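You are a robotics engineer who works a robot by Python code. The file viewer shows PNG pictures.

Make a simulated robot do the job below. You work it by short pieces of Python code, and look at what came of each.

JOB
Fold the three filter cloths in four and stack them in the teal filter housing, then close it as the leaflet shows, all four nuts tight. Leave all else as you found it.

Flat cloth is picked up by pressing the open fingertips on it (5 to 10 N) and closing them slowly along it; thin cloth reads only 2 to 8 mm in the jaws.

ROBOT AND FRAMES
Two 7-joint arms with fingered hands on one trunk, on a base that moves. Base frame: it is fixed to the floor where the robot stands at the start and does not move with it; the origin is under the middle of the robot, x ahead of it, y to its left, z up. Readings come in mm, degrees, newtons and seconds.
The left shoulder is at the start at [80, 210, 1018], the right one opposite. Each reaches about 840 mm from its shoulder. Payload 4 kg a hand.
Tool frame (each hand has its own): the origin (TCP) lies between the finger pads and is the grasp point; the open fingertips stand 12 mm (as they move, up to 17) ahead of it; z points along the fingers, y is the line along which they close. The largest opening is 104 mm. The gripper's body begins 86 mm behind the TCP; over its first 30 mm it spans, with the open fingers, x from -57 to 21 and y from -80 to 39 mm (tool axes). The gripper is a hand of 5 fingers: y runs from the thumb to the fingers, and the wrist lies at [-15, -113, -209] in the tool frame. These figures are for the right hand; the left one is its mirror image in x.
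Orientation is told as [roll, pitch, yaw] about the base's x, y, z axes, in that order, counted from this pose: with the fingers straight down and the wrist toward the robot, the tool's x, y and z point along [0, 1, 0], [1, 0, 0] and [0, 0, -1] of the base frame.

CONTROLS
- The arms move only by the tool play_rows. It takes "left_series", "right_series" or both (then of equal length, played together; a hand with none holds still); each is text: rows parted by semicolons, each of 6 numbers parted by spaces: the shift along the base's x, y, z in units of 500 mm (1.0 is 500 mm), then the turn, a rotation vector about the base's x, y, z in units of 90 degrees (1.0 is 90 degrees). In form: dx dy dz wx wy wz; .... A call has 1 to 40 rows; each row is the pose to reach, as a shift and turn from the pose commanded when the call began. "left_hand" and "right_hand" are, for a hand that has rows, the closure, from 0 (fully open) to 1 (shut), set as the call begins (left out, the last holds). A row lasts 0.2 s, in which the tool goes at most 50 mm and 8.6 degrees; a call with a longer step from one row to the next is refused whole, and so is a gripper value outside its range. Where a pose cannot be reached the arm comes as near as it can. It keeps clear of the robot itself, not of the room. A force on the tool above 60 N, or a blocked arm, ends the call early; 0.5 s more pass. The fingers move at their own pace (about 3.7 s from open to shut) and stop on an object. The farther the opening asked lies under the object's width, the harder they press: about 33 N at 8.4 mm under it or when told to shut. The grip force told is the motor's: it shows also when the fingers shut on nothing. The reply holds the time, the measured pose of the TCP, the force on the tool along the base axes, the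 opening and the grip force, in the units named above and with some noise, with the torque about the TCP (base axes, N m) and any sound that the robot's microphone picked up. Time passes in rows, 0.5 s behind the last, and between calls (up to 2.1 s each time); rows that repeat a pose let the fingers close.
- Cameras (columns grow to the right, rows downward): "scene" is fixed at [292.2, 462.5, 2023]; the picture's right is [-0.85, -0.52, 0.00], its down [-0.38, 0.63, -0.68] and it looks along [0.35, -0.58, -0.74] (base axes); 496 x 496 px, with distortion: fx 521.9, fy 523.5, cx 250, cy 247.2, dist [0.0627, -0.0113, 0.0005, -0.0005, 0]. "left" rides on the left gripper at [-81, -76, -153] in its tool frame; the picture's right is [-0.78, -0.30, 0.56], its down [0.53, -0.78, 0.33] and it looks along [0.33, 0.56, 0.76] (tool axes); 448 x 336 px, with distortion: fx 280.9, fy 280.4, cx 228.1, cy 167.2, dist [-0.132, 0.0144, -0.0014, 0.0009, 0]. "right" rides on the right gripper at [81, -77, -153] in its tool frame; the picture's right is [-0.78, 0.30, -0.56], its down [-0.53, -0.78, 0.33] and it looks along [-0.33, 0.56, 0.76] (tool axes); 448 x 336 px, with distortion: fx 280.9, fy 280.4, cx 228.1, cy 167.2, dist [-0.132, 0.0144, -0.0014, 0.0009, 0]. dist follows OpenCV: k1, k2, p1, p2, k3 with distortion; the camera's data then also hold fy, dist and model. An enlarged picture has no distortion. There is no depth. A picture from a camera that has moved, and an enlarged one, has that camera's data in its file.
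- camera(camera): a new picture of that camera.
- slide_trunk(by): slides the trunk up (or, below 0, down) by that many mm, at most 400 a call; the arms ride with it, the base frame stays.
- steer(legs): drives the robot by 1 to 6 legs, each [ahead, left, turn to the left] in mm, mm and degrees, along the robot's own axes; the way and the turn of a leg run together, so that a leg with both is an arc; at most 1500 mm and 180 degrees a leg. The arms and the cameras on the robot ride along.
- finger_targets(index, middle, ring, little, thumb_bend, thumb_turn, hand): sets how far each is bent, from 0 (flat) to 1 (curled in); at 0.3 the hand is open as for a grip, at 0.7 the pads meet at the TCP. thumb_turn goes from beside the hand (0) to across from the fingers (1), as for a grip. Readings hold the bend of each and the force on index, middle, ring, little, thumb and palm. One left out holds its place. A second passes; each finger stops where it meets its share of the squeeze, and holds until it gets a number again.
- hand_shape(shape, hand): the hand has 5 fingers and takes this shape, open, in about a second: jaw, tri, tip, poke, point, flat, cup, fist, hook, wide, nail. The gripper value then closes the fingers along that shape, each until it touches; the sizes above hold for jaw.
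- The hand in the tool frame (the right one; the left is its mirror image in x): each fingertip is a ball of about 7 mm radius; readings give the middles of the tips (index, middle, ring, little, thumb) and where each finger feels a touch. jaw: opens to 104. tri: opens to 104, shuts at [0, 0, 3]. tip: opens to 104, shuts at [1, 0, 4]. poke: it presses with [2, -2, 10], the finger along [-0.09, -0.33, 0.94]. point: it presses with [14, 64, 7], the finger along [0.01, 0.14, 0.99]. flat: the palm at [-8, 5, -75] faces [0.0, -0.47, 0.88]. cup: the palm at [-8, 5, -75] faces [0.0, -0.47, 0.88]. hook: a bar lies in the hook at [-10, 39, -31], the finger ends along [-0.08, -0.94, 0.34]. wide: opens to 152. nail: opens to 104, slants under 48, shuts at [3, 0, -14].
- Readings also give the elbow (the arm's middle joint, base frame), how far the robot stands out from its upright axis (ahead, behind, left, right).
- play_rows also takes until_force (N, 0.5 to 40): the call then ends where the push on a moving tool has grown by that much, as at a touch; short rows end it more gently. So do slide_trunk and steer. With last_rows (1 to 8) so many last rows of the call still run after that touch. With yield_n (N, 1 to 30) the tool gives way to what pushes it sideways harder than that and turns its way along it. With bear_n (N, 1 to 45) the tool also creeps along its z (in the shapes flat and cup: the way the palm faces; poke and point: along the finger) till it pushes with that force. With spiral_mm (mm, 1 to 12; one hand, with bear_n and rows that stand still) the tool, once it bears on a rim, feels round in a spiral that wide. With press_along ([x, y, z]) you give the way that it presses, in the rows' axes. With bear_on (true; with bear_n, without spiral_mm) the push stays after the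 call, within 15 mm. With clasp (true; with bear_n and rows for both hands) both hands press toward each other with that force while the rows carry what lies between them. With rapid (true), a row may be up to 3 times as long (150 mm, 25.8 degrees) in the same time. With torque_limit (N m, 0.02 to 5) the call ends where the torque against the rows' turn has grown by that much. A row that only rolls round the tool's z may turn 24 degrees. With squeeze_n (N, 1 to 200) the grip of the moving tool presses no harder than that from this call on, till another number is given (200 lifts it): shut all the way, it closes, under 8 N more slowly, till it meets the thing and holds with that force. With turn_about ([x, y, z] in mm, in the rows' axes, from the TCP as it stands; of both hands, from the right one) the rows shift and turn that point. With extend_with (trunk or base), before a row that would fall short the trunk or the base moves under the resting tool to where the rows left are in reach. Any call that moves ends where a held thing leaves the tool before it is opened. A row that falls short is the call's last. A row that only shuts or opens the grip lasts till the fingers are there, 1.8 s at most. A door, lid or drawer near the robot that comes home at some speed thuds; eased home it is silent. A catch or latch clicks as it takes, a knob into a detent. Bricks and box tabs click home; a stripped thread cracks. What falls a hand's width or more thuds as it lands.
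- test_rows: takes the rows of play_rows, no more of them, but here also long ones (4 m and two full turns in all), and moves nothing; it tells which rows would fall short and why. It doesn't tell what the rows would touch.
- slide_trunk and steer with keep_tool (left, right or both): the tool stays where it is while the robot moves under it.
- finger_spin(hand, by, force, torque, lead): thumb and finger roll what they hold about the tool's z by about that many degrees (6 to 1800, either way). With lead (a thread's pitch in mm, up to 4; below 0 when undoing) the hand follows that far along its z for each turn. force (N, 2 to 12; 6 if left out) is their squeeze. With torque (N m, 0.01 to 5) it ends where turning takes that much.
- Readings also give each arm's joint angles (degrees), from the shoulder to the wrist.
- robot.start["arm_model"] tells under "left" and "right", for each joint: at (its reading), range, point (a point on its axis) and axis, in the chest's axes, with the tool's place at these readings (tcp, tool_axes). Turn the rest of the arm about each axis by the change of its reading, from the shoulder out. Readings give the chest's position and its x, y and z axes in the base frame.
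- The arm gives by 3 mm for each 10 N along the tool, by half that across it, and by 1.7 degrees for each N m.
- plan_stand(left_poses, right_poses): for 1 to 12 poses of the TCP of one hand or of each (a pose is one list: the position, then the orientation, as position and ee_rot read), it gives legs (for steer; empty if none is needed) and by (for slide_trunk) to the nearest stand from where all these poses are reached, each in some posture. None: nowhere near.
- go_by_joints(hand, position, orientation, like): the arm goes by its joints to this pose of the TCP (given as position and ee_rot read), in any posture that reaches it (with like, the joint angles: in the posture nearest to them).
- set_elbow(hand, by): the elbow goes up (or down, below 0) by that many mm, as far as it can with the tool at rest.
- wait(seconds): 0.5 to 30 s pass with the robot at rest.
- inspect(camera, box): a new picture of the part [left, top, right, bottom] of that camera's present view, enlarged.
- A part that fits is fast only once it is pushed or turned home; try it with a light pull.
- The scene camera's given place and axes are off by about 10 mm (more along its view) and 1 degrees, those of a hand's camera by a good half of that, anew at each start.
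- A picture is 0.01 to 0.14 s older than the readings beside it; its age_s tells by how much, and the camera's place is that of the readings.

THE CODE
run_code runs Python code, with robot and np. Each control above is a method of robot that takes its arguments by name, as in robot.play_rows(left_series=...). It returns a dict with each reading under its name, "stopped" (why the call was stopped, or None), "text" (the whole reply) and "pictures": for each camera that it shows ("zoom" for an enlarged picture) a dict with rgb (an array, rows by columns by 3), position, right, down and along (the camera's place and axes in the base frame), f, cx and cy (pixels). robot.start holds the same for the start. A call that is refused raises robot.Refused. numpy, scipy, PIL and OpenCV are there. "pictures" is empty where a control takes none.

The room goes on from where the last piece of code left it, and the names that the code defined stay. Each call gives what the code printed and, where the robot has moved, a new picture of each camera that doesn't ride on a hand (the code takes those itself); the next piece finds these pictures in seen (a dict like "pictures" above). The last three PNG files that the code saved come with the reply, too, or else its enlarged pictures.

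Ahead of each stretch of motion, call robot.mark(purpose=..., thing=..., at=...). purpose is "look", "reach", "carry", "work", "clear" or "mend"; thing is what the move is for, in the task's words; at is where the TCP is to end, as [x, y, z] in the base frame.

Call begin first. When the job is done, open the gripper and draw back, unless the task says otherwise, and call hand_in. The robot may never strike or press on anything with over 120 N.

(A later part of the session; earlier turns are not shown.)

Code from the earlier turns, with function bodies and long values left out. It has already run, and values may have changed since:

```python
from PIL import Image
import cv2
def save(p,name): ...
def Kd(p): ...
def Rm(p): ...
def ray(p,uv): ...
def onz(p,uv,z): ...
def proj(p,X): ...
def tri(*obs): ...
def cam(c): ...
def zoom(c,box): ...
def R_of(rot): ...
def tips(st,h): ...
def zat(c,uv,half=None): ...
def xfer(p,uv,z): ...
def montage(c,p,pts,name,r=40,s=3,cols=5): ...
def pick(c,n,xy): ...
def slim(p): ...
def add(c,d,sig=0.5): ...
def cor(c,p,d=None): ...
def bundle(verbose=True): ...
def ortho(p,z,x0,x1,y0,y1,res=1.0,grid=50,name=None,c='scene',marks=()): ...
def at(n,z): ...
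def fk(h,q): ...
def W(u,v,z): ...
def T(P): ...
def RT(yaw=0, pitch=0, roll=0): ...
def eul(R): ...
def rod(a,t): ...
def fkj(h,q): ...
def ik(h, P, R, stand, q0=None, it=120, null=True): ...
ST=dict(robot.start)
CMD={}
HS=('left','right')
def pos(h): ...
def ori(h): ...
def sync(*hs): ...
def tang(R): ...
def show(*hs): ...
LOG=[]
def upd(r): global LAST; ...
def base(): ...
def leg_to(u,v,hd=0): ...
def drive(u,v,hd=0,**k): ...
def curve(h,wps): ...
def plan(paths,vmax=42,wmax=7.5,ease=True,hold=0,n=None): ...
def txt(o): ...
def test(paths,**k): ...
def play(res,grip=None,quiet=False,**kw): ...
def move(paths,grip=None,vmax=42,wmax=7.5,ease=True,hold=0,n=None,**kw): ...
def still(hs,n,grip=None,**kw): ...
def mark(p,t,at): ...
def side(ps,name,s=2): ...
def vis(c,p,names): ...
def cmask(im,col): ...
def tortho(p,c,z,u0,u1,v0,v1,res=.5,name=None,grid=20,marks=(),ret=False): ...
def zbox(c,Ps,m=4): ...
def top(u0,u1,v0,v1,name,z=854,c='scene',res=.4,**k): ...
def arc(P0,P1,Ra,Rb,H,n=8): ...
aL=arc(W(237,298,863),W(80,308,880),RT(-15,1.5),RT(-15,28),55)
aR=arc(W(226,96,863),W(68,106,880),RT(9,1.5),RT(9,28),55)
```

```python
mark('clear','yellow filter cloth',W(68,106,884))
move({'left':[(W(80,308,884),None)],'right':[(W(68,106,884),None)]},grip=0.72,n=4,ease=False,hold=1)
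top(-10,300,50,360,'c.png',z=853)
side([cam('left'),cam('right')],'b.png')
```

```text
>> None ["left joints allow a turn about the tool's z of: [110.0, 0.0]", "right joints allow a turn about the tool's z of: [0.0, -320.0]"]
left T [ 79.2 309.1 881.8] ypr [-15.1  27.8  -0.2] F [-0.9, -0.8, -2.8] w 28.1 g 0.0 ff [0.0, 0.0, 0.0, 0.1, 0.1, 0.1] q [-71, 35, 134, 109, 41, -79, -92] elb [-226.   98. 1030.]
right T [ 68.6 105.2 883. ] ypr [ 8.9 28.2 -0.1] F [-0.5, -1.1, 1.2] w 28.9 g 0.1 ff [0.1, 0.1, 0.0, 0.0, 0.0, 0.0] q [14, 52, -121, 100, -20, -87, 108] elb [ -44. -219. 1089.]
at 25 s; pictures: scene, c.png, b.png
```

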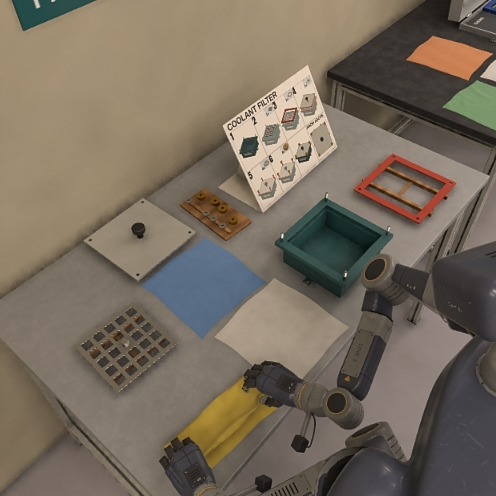

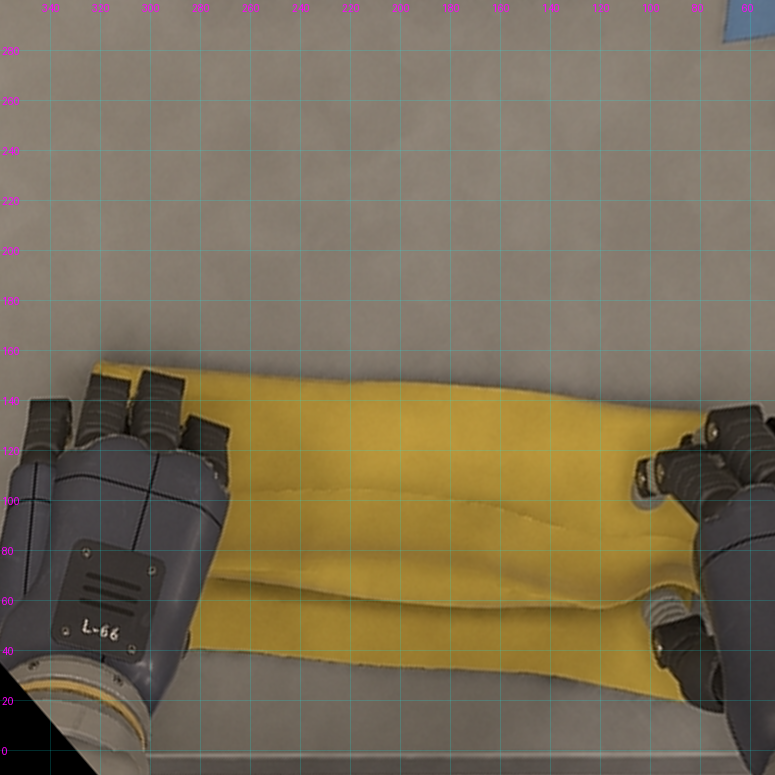

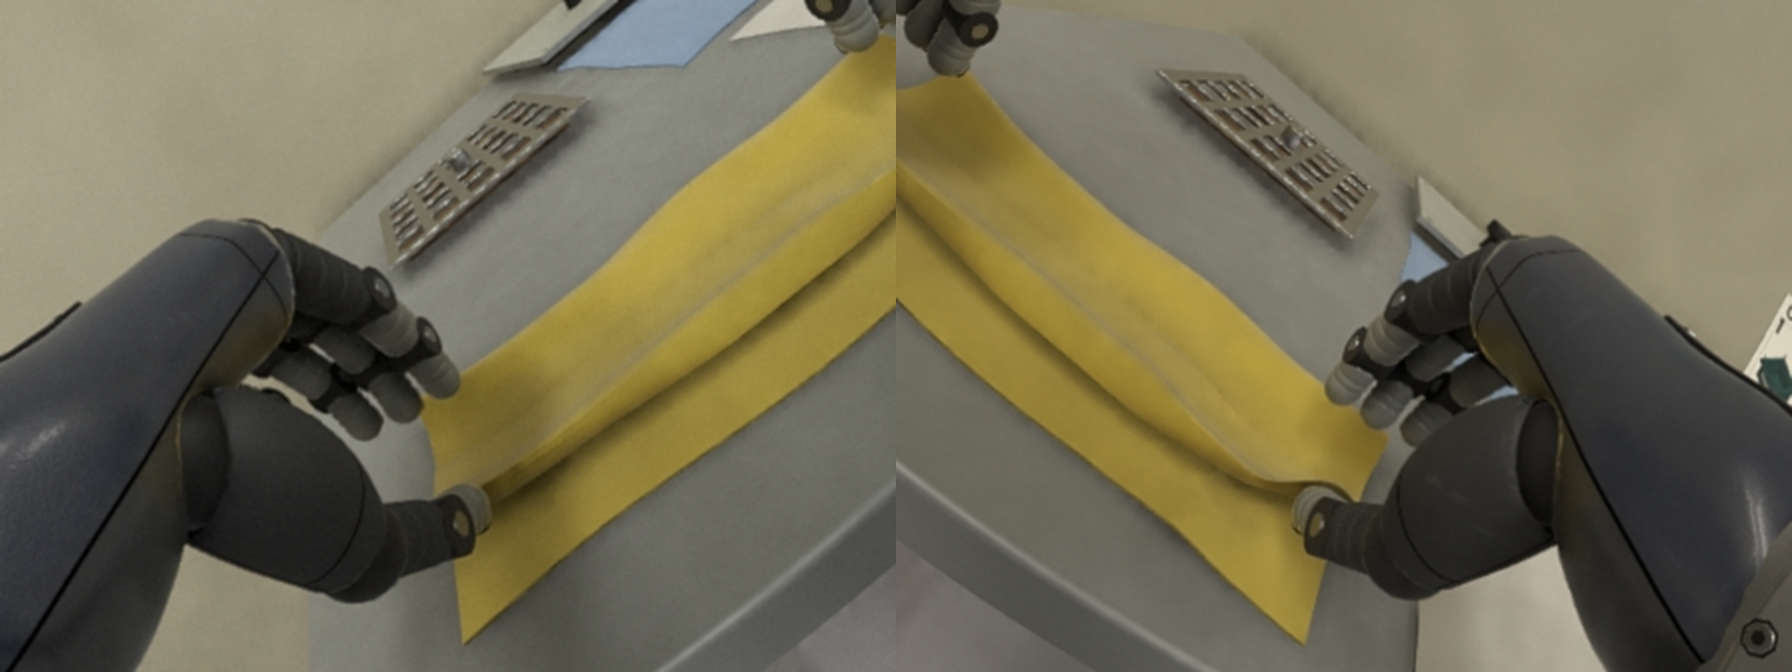

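```python
mark('mend','yellow filter cloth',W(70,106,868.5))
move({'left':[(W(80,308,869),RT(-15,10))],'right':[(W(70,106,868.5),RT(9,10))]},vmax=10,ease=False)
still(HS,1,grip=1.0)
side([zoom('left',[150,140,330,275]),zoom('right',[118,140,298,275])],'a.png')
```

```text
>> None ["left joints allow a turn about the tool's z of: [70.0, -90.0]", "right joints allow a turn about the tool's z of: [100.0, -360.0]"]
left T [ 79.1 309.2 866.8] ypr [-15.2  10.    0.1] F [0.3, -0.7, -0.4] w 28.1 g 0.1 ff [0.1, 0.0, 0.0, 0.0, 0.0, 0.1] q [-68, 33, 118, 110, 16, -78, -74] elb [-225.  112. 1021.]
right T [ 70.5 104.8 867.2] ypr [ 8.8 10.  -0.3] F [0.2, -0.6, 1.1] w 28.8 g 0.0 ff [0.0, 0.1, 0.1, 0.0, 0.1, 0.0] q [15, 55, -111, 99, 3, -79, 95] elb [ -38. -226. 1101.]
>> None ["left joints allow a turn about the tool's z of: [70.0, -90.0]", "right joints allow a turn about the tool's z of: [100.0, -360.0]"]
left T [ 78.9 309.4 866.3] ypr [-15.2  10.1   0. ] F [-1.5, 2.9, 1.9] w 0.0 g 14.8 ff [0.0, 0.0, 0.0, 0.0, 0.0, 0.0] q [-68, 33, 118, 110, 16, -78, -74] elb [-225.  112. 1021.]
right T [ 70.2 104.8 867.6] ypr [ 8.8 10.1 -0.2] F [0.2, -0.7, 1.5] w 0.0 g 15.5 ff [0.0, 0.1, 0.0, 0.0, 0.1, 0.0] q [15, 55, -111, 99, 3, -79, 95] elb [ -38. -226. 1101.]
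at 29 s; pictures: scene, a.png
```

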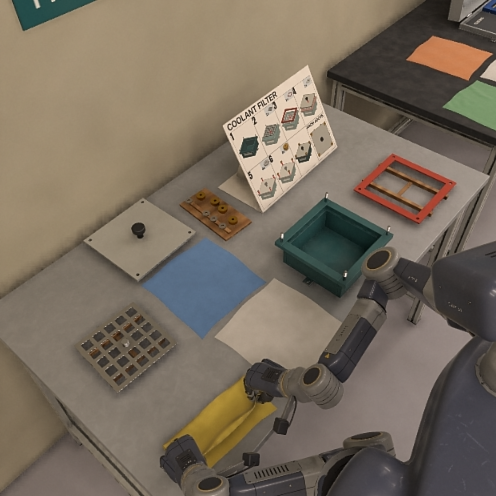

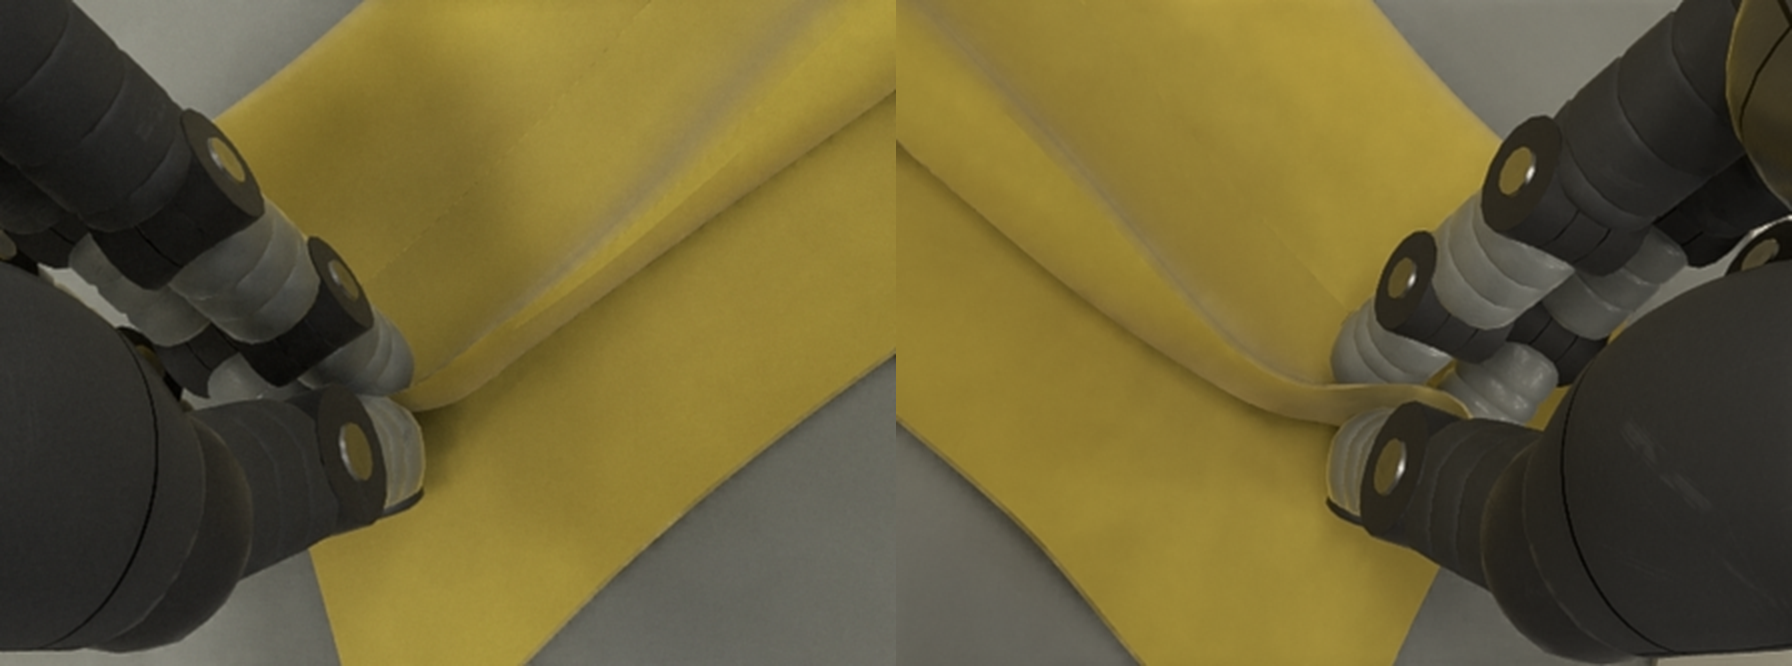

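```python
mark('mend','yellow filter cloth',W(228,97,873))
aL=arc(CMD['left'][0],W(242,298,873),RT(-15,10),RT(-15,2),70); aR=arc(CMD['right'][0],W(228,97,873),RT(9,10),RT(9,2),70)
move({'left':aL,'right':aR},vmax=22)
still(HS,1,grip=0.56)
mark('reach','yellow filter cloth',W(155,98,890))
move({'left':[(W(232,299,895),None),(W(168,301,892),RT(-15,1.5))],'right':[(W(218,97,895),None),(W(154,99,892),RT(9,1.5))]},vmax=25)
top(-10,320,50,360,'c.png',z=853)
side([cam('left'),cam('right')],'b.png')
```

```text
>> None ["left joints allow a turn about the tool's z of: [90.0, -140.0]", "right joints allow a turn about the tool's z of: [80.0, -40.0]"]
left T [240.9 299.5 870.4] ypr [-14.9   2.3  -0.2] F [-0.4, -1.3, 0.9] w 0.0 g 15.1 ff [0.0, 0.0, 0.1, 0.0, 0.0, 0.0] q [-31, 45, 74, 77, -10, -69, -58] elb [-104.  152. 1051.]
right T [228.2  96.1 872. ] ypr [8.9 2.2 0.1] F [0.3, -1.2, 1.4] w 0.0 g 14.9 ff [0.1, 0.1, 0.0, 0.0, 0.0, 0.0] q [9, 64, -95, 69, 30, -57, 69] elb [ -10. -207. 1138.]
>> None ["left joints allow a turn about the tool's z of: [90.0, -140.0]", "right joints allow a turn about the tool's z of: [80.0, -40.0]"]
left T [240.7 299.5 870.6] ypr [-15.    2.3  -0.2] F [-0.5, -1.2, 0.8] w 45.3 g 0.1 ff [0.0, 0.0, 0.0, 0.1, 0.1, 0.1] q [-31, 45, 74, 77, -10, -69, -58] elb [-105.  152. 1051.]
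right T [228.5  95.8 871.7] ypr [8.9 2.3 0.1] F [0.5, -2.0, 1.0] w 44.5 g 0.1 ff [0.0, 0.0, 0.0, 0.1, 0.1, 0.0] q [10, 64, -95, 69, 30, -57, 69] elb [ -10. -208. 1138.]
>> None ["left joints allow a turn about the tool's z of: [130.0, -200.0]", "right joints allow a turn about the tool's z of: [120.0, -50.0]"]
left T [166.8 302.5 890. ] ypr [-14.9   1.7  -0.2] F [0.7, -0.6, -1.0] w 45.6 g 0.1 ff [0.1, 0.0, 0.0, 0.0, 0.0, 0.0] q [-43, 38, 81, 96, -6, -79, -59] elb [-151.  138. 1030.]
right T [154.   98.  890.8] ypr [ 8.8  2.  -0.1] F [-0.7, -3.9, 0.0] w 44.5 g 0.1 ff [0.0, 0.0, 0.0, 0.0, 0.1, 0.0] q [14, 62, -98, 87, 24, -70, 77] elb [ -21. -229. 1130.]
at 34 s; pictures: scene, c.png, b.png
```

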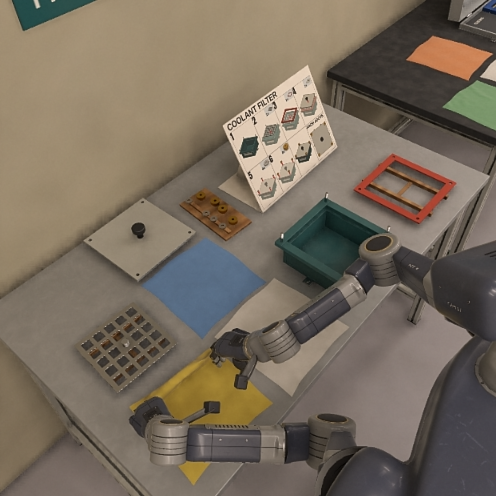

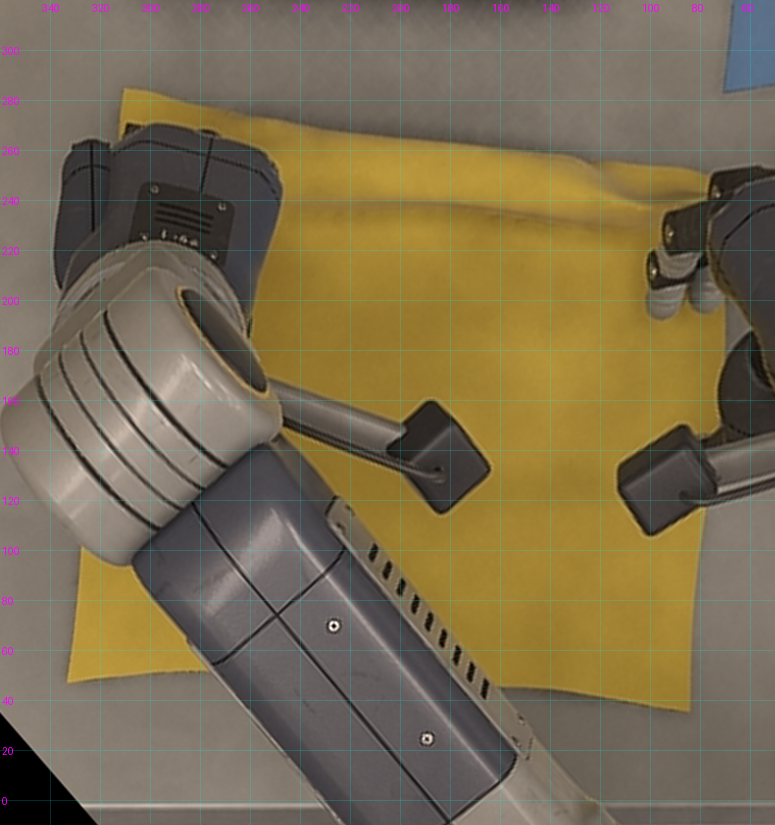

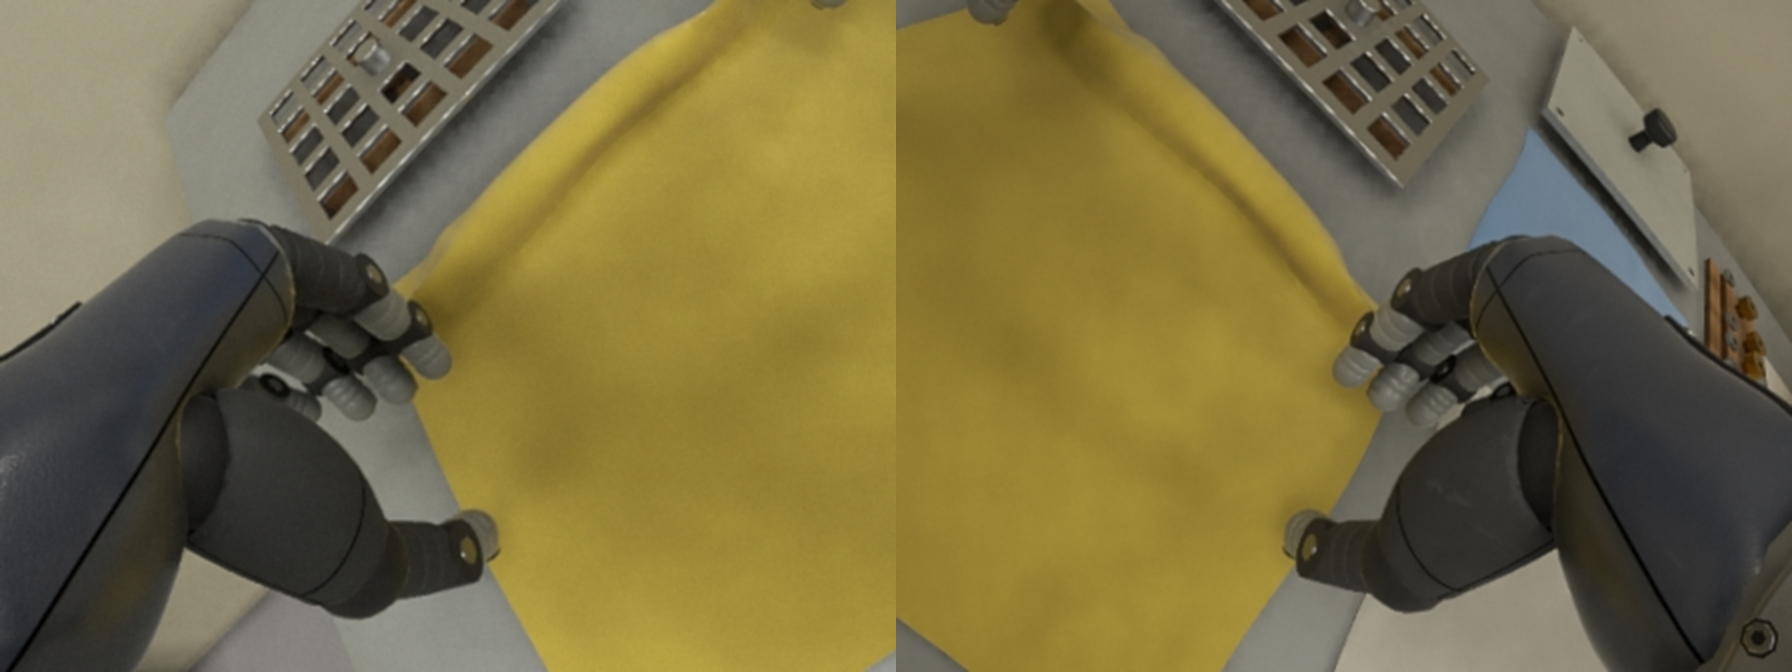

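```python
def pinch(tg,f=7,sq=15):
    move(tg,vmax=9,ease=False,hold=3,bear_n=f,quiet=True)
    still(list(tg),3,grip=1.0,bear_n=f,squeeze_n=sq)
mark('reach','yellow filter cloth',W(162,94,863))
pinch({'left':[(W(173,297,864),RT(-15,1.5))],'right':[(W(162,95,864),RT(9,1.5))]})
side([zoom('left',[150,140,330,275]),zoom('right',[118,140,298,275])],'a.png')
mark('work','yellow filter cloth',W(225,95,995))
move({'left':[(W(178,297,925),None),(W(225,297.5,995),RT(-12,5))],'right':[(W(169,95,925),None),(W(225,95,995),RT(12,5))]},vmax=22)
side([cam('left'),cam('right')],'b.png')
save(zbox('scene',[W(a,b,c) for a in (150,300) for b in (40,350) for c in (850,1000)]),'c.png')
```

```text
>> None ["left joints allow a turn about the tool's z of: [150.0, -200.0]", "right joints allow a turn about the tool's z of: [110.0, -50.0]"]
>> None ["left joints allow a turn about the tool's z of: [150.0, -200.0]", "right joints allow a turn about the tool's z of: [110.0, -50.0]"]
left T [173.  297.9 862.8] ypr [-14.9   1.9  -0.1] F [0.7, -0.6, 4.7] w 0.0 g 14.8 ff [0.0, 0.0, 0.0, 0.0, 0.0, 0.1] q [-44, 36, 82, 91, -3, -74, -58] elb [-159.  142. 1023.]
right T [163.8  94.  862.1] ypr [8.9 2.  0. ] F [-1.4, -3.1, 5.8] w 0.0 g 14.9 ff [0.0, 0.1, 0.1, 0.1, 0.0, 0.0] q [14, 60, -98, 82, 22, -65, 76] elb [ -27. -227. 1118.]
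>> None ["left joints allow a turn about the tool's z of: [70.0, -190.0]", "right joints allow a turn about the tool's z of: [110.0, -120.0]"]
left T [224.  298.  992.6] ypr [-12.    4.9   0.1] F [-1.0, -0.8, -2.6] w 0.0 g 15.5 ff [0.0, 0.0, 0.1, 0.1, 0.1, 0.1] q [-34, 52, 68, 94, -17, -85, -53] elb [ -89.  132. 1078.]
right T [223.2  94.7 992.8] ypr [12.   5.3  0. ] F [0.7, -0.3, 0.7] w 0.0 g 3.5 ff [0.0, 0.0, 0.0, 0.0, 0.0, 0.0] q [14, 74, -87, 83, 36, -69, 63] elb [   0. -233. 1182.]
at 43 s; pictures: scene, a.png, b.png, c.png
```

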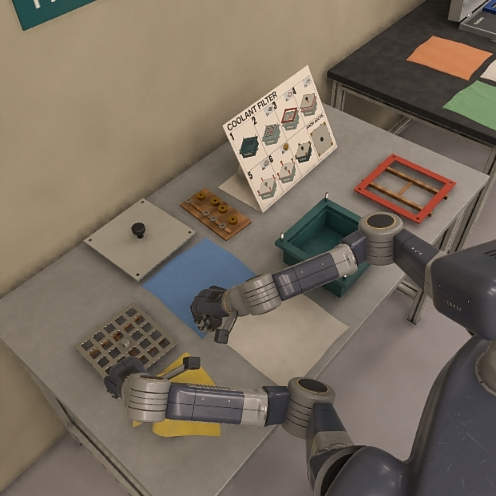

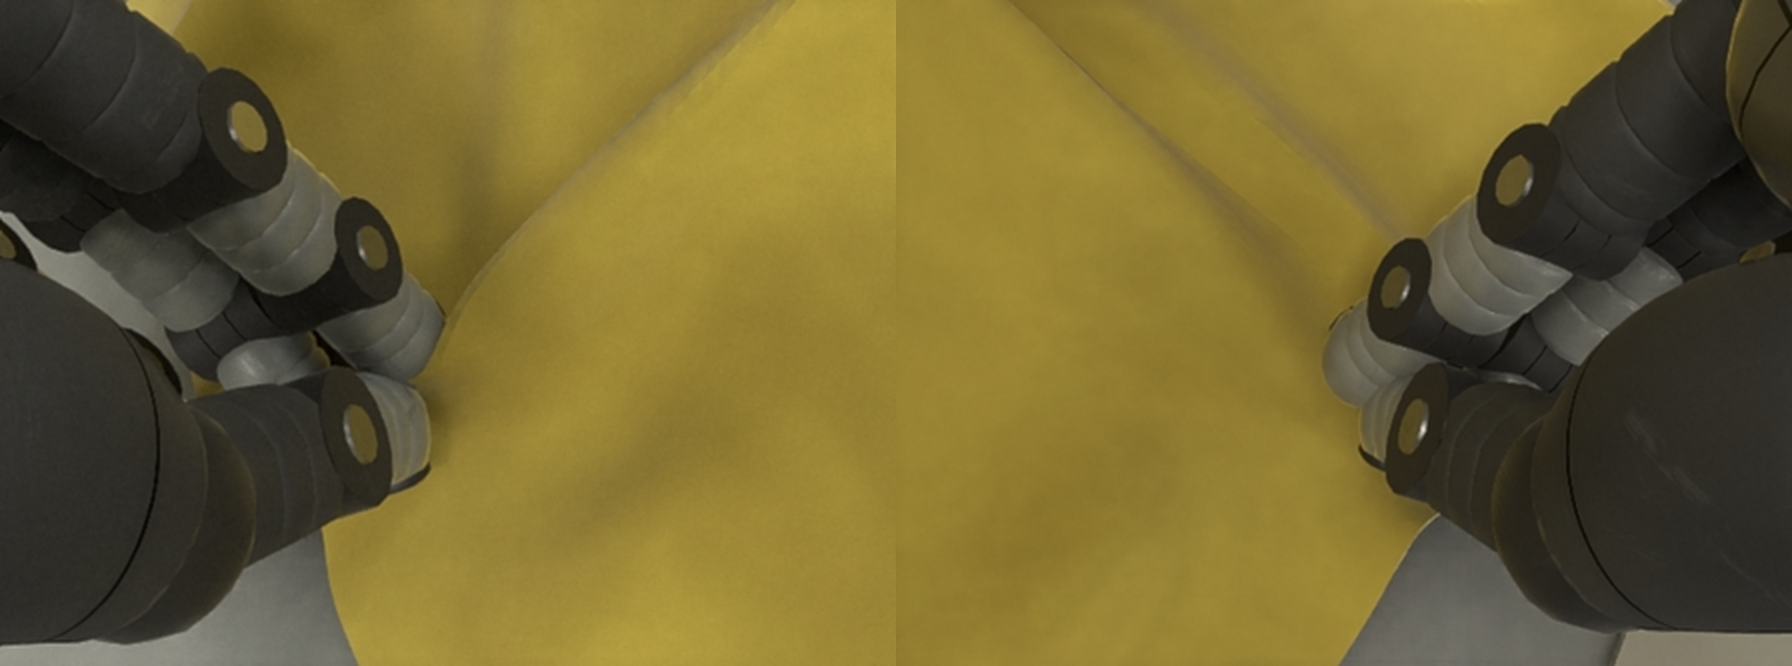

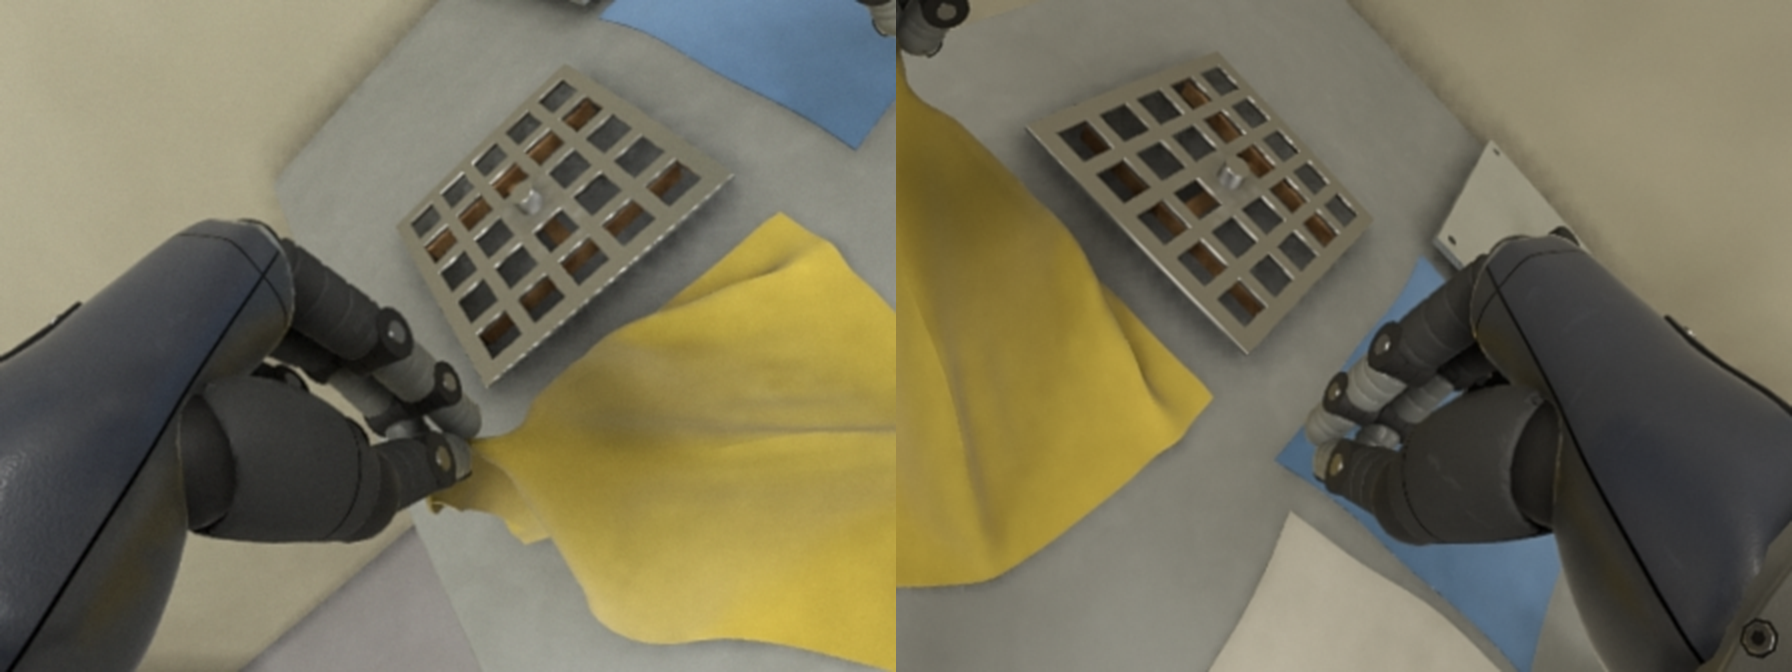

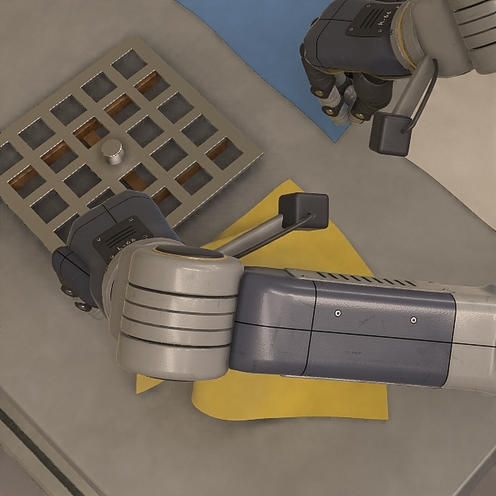

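```python
pl,pr,ps=cam('left'),cam('right'),zbox('scene',[W(a,b,853) for a in (0,330) for b in (40,380)])
ims=[tortho(p,c,853,0,330,40,380,.6) for p,c in ((ps,'scene'),(pl,'left'),(pr,'right'))]
def hcat(ims,name):
    M=Image.new('RGB',(sum(i.width for i in ims),max(i.height for i in ims)));x=0
    for i in ims: M.paste(i,(x,0));x+=i.width
    M.save(name)
hcat(ims,'a.png')
for l in LOG[2:]:
    print(l['time_s'],[ (l[h+'_gripper_width'],[t[2] for t in l[h+'_fingertips']],l[h+'_fingertips'][0][1],l[h+'_fingertips'][4][1],l[h+'_force'][2],(np.array(l[h+'_ft_torque'])@R_of(l[h+'_ee_rot'])).round(2).tolist()) for h in HS])
```

```text
10.5 [(39.0, [4.3, 5.1, -0.9, -10.6, 1.8], 27.2, -27.1, -0.6, [0.06, 0.19, -0.07]), (37.6, [3.7, 3.5, -0.5, -12.1, 3.0], 25.9, -27.2, 0.2, [-0.11, 0.11, -0.12])]
12.1 [(38.5, [4.3, 5.1, -0.9, -10.6, 1.8], 27.2, -27.1, 6.1, [0.12, 0.27, -0.21]), (38.5, [3.7, 3.5, -0.5, -12.1, 3.0], 25.9, -28.0, 8.0, [0.34, -0.19, 0.05])]
15.3 [(0.0, [3.5, 4.1, 0.4, -12.3, 3.5], 4.3, -10.1, 6.7, [0.1, 0.04, -0.25]), (0.0, [4.4, 4.0, 0.0, -11.9, 3.3], 1.8, -11.2, 6.5, [0.01, -0.15, 0.07])]
20.2 [(0.0, [3.5, 4.1, 0.4, -12.3, 2.7], 4.3, -10.9, -1.7, [0.07, 0.06, -0.15]), (0.0, [4.4, 4.0, 0.0, -11.9, 3.3], 1.8, -11.2, 0.7, [-0.15, 0.21, -0.06])]
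23.6 [(0.0, [3.5, 4.1, 0.4, -12.3, 2.7], 4.3, -10.9, -0.9, [0.31, 0.3, -0.09]), (0.0, [4.4, 3.8, 0.0, -11.9, 3.1], 1.8, -10.9, 2.8, [0.23, -0.03, -0.0])]
25.4 [(28.1, [3.9, 3.1, 0.0, -13.4, 3.5], 22.4, -23.1, -2.8, [-0.28, 0.07, -0.23]), (28.9, [3.3, 3.3, 0.3, -12.4, 3.2], 22.1, -23.3, 1.2, [0.07, 0.03, -0.04])]
26.5 [(28.1, [3.9, 3.1, 0.0, -13.4, 2.6], 22.4, -22.3, -0.4, [0.02, 0.04, -0.23]), (28.8, [3.3, 3.3, 0.3, -12.4, 3.2], 22.1, -23.3, 1.1, [0.1, -0.12, -0.02])]
28.6 [(0.0, [4.2, 3.5, -0.5, -11.8, 4.3], 4.0, -8.3, 1.9, [0.08, 0.34, -0.13]), (0.0, [4.9, 6.0, -0.3, -11.8, 4.6], 3.8, -10.6, 1.5, [0.13, -0.06, -0.0])]
31.6 [(0.0, [4.2, 3.5, -0.5, -11.8, 4.4], 4.0, -7.9, 0.9, [0.06, 0.2, -0.38]), (0.0, [4.5, 6.0, -0.3, -11.8, 4.6], 4.6, -10.6, 1.4, [0.1, 0.07, -0.13])]
32.8 [(45.3, [4.4, 4.4, 0.3, -11.5, 3.0], 29.4, -31.0, 0.8, [0.07, 0.19, -0.38]), (44.5, [3.6, 3.8, 0.2, -12.5, 2.7], 29.9, -30.9, 1.0, [0.11, 0.21, -0.2])]
34.4 [(45.6, [4.4, 4.4, 0.3, -11.5, 3.0], 29.4, -31.0, -1.0, [0.0, 0.21, -0.35]), (44.5, [3.6, 3.8, 0.2, -12.5, 2.7], 29.9, -30.9, 0.0, [-0.09, 0.47, -0.2])]
36.3 [(46.0, [4.4, 3.6, 0.3, -11.5, 3.0], 29.4, -31.0, 8.4, [0.26, 0.16, -0.17]), (45.4, [3.6, 3.8, 0.2, -12.5, 2.9], 29.9, -31.8, 5.1, [-0.14, 0.13, 0.0])]
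39.4 [(0.0, [3.5, 3.5, 0.2, -12.3, 3.7], 4.1, -6.1, 4.7, [0.03, -0.02, -0.23]), (0.0, [4.3, 2.6, 0.8, -12.0, 2.3], 3.4, -2.2, 5.8, [-0.24, 0.31, -0.06])]
42.5 [(0.0, [3.5, 5.4, 0.2, -12.3, 3.3], 4.1, -5.5, -2.6, [-0.19, 0.14, -0.19]), (0.0, [4.7, 4.2, 0.9, -12.2, 3.3], 5.1, -3.8, 0.7, [0.13, 0.04, 0.01])]
at 46 s; pictures: a.png
```

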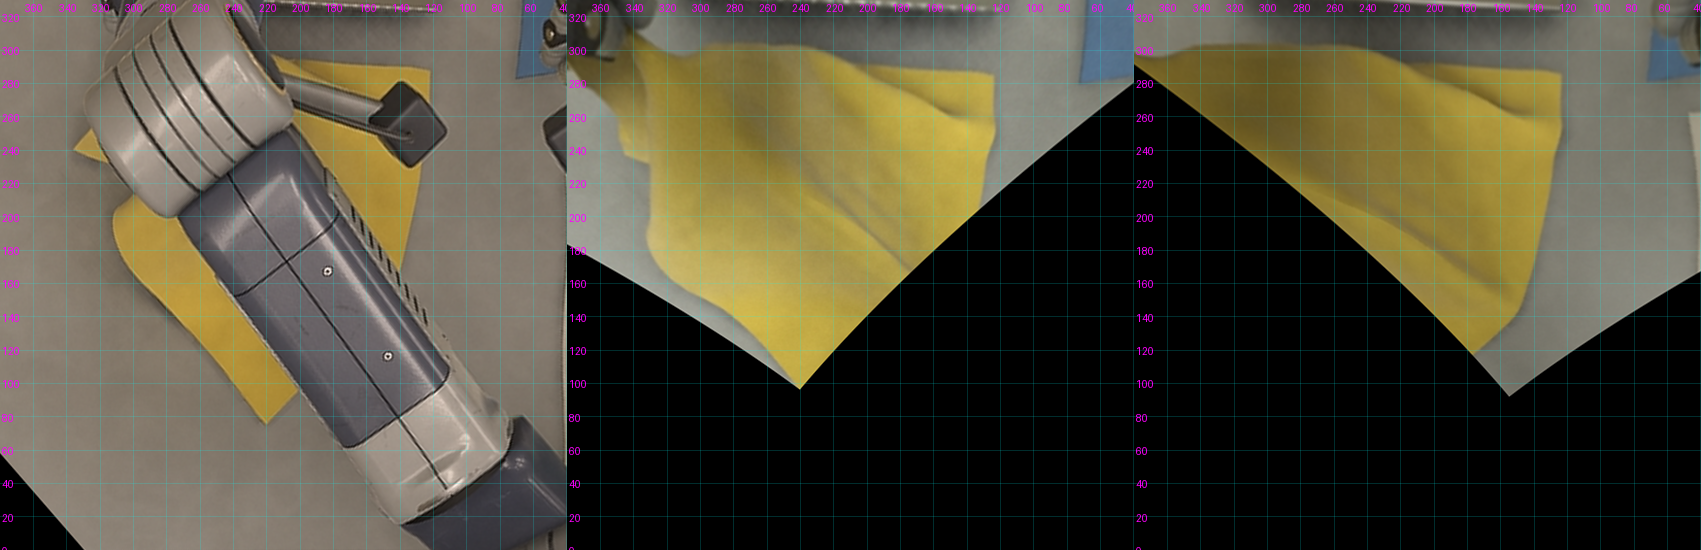

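```python
z1=zoom('left',[190,195,310,285]); z2=zoom('scene',[110,370,193,453])
side([z1,z2],'a.png',s=1.8)
for uv in [(435/2,512/2),(527/2,543/2)]:
    print([T(onz(cor('left',pl),uv,z)).round() for z in (853,870,900,930,960)])
print([T(onz(cor('scene',ps),proj(cor('scene',ps),W(240,335,853))[0],z)).round() for z in (853,870,900,930,960)])
```

```text
[array([289., 386., 853.]), array([279., 377., 870.]), array([261., 360., 900.]), array([243., 344., 930.]), array([225., 328., 960.])]
[array([237., 344., 853.]), array([230., 337., 870.]), array([218., 325., 900.]), array([205., 313., 930.]), array([193., 302., 960.])]
[array([240., 335., 853.]), array([232., 338., 870.]), array([218., 342., 900.]), array([204., 347., 930.]), array([190., 351., 960.])]
at 48 s; pictures: a.png
```

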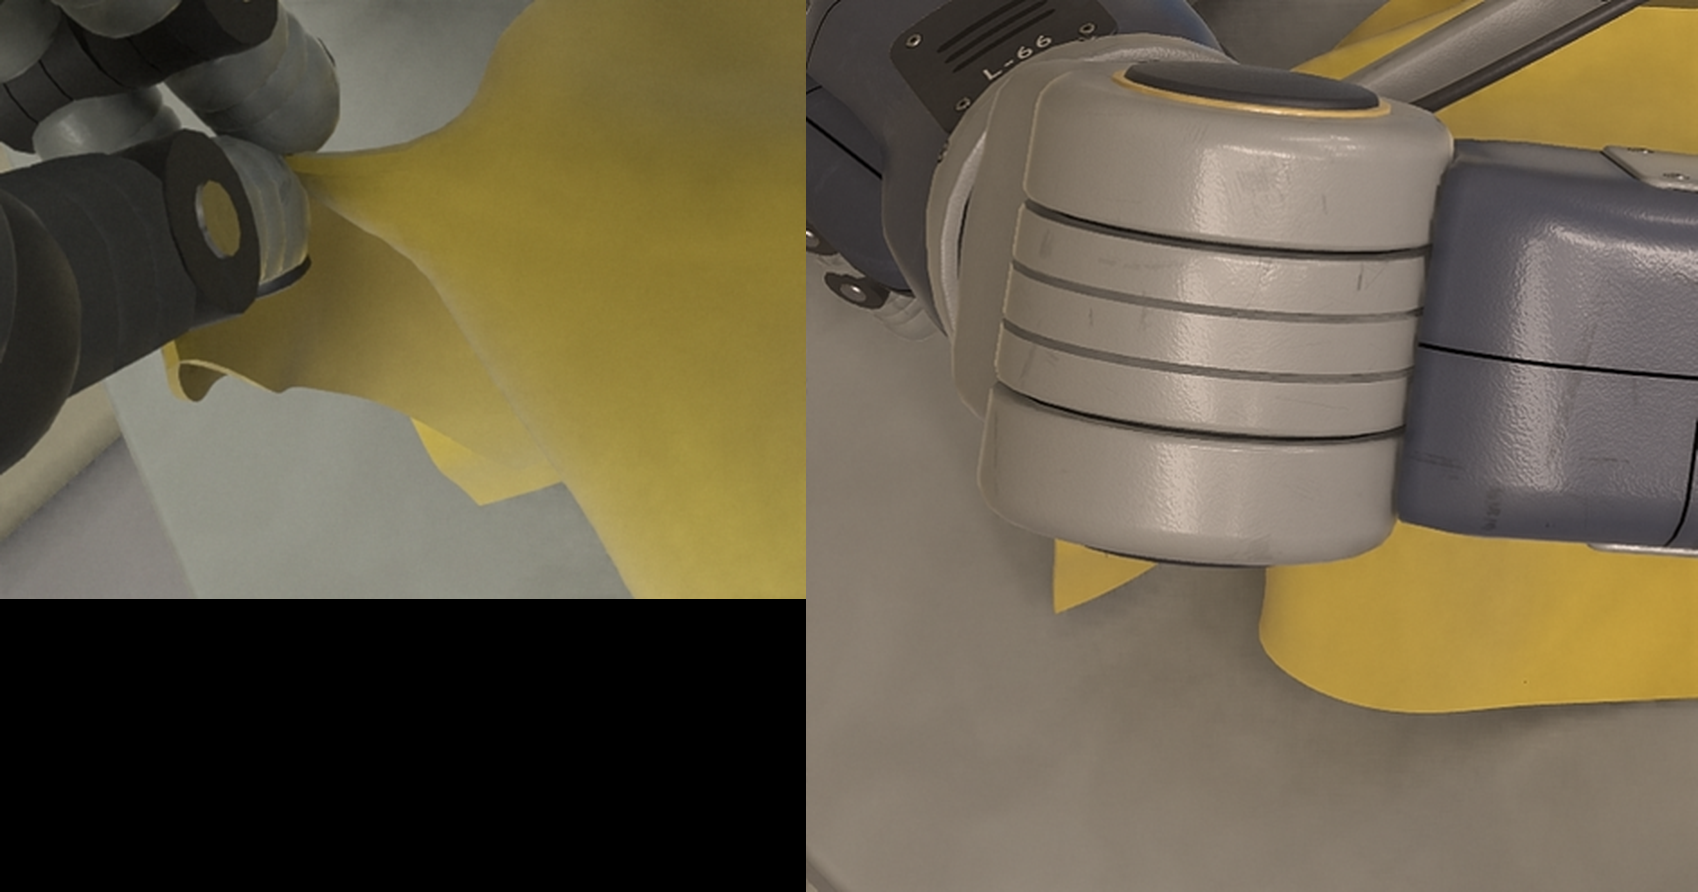

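```python
def enh(p,s=2,lo=1,hi=99,ch=None):
    a=p['rgb'].astype(float); a=cv2.GaussianBlur(a,(0,0),0.8)
    l,h=np.percentile(a,lo,axis=(0,1)),np.percentile(a,hi,axis=(0,1))
    a=np.clip((a-l)/(h-l),0,1)*255
    return Image.fromarray(a.astype(np.uint8)).resize((int(a.shape[1]*s),int(a.shape[0]*s)),Image.BICUBIC)
z1=zoom('left',[228,232,302,288]); z2=zoom('scene',[120,400,170,450])
hcat([enh(z1),enh(z2,1.4)],'a.png')
```

```text
at 50 s; pictures: a.png
```

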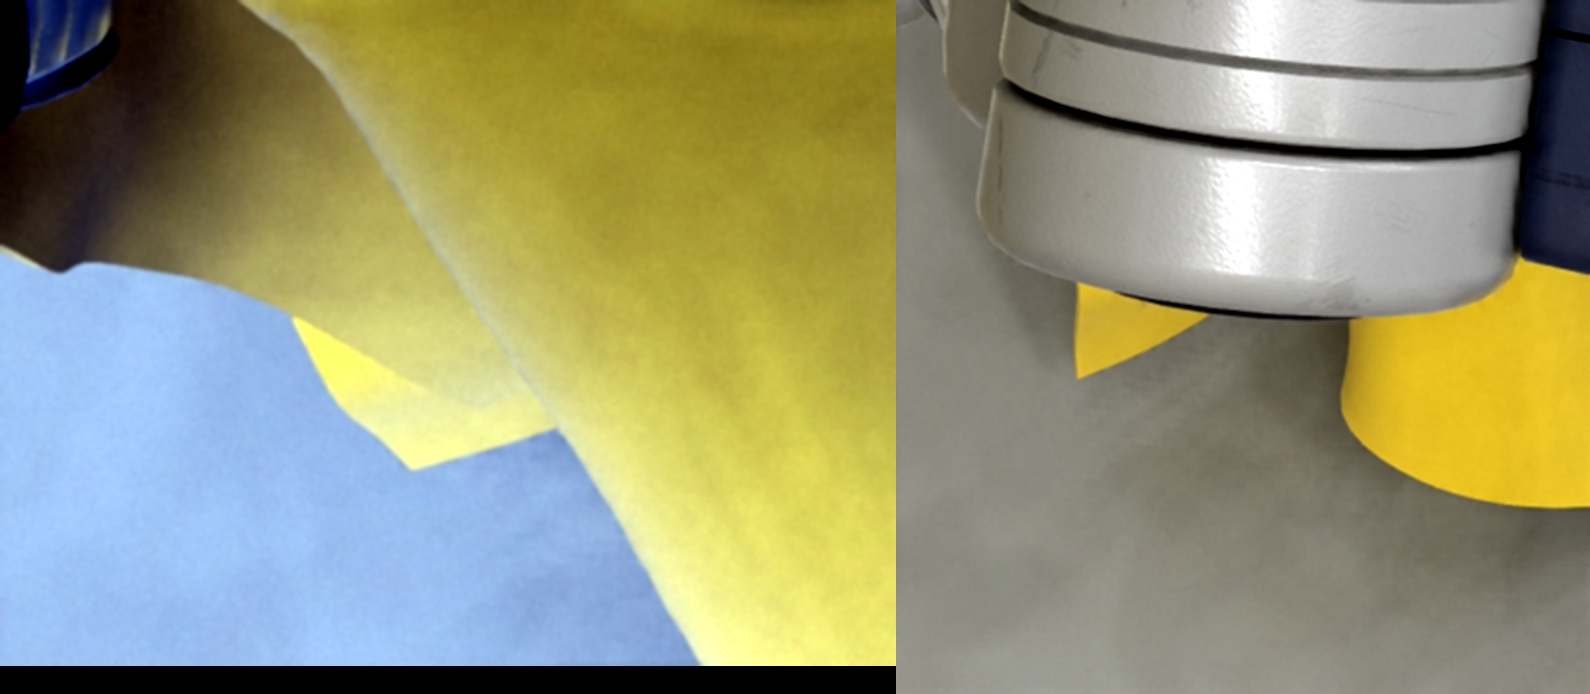

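```python
mark('mend','yellow filter cloth',W(190,362,885))
move({'left':[(W(208,340,950),RT(-14,3)),(W(190,362,885),RT(-15,0))]},vmax=22)
move({'left':[(W(190,362,900),None),(W(170,345,990),None)],'right':[(W(224,95,993),None),(W(232,90,990),RT(20,0))]},grip=0.57,vmax=18)
pl,pr,ps=cam('left'),cam('right'),zbox('scene',[W(a,b,853) for a in (0,330) for b in (60,400)])
hcat([tortho(p,c,853,0,330,60,400,.6) for p,c in ((ps,'scene'),(pl,'left'),(pr,'right'))],'a.png')
side([pl,pr],'b.png')
```

```text
>> None ["left joints allow a turn about the tool's z of: [120.0, -190.0]"]
left T [189.3 362.8 882.7] ypr [-14.8   0.3   0.1] F [0.2, -0.8, 0.9] w 0.0 g 15.3 ff [0.1, 0.1, 0.0, 0.0, 0.0, 0.1] q [-26, 42, 75, 86, -7, -80, -65] elb [-102.  172. 1042.]
>> None ["left joints allow a turn about the tool's z of: [120.0, -210.0]", "right joints allow a turn about the tool's z of: [100.0, -100.0]"]
left T [169.4 345.4 987.6] ypr [-14.8  -0.   -0.3] F [0.4, 0.4, -1.6] w 45.1 g 0.0 ff [0.0, 0.0, 0.0, 0.0, 0.1, 0.0] q [-27, 50, 68, 100, -16, -97, -61] elb [ -79.  156. 1070.]
right T [230.7  89.6 987.9] ypr [20.  -0.1 -0. ] F [0.9, -1.0, 1.9] w 45.1 g 0.0 ff [0.0, 0.1, 0.0, 0.0, 0.1, 0.0] q [15, 75, -85, 77, 48, -64, 48] elb [ 1.000e+00 -2.360e+02  1.188e+03]
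at 54 s; pictures: scene, a.png, b.png
```

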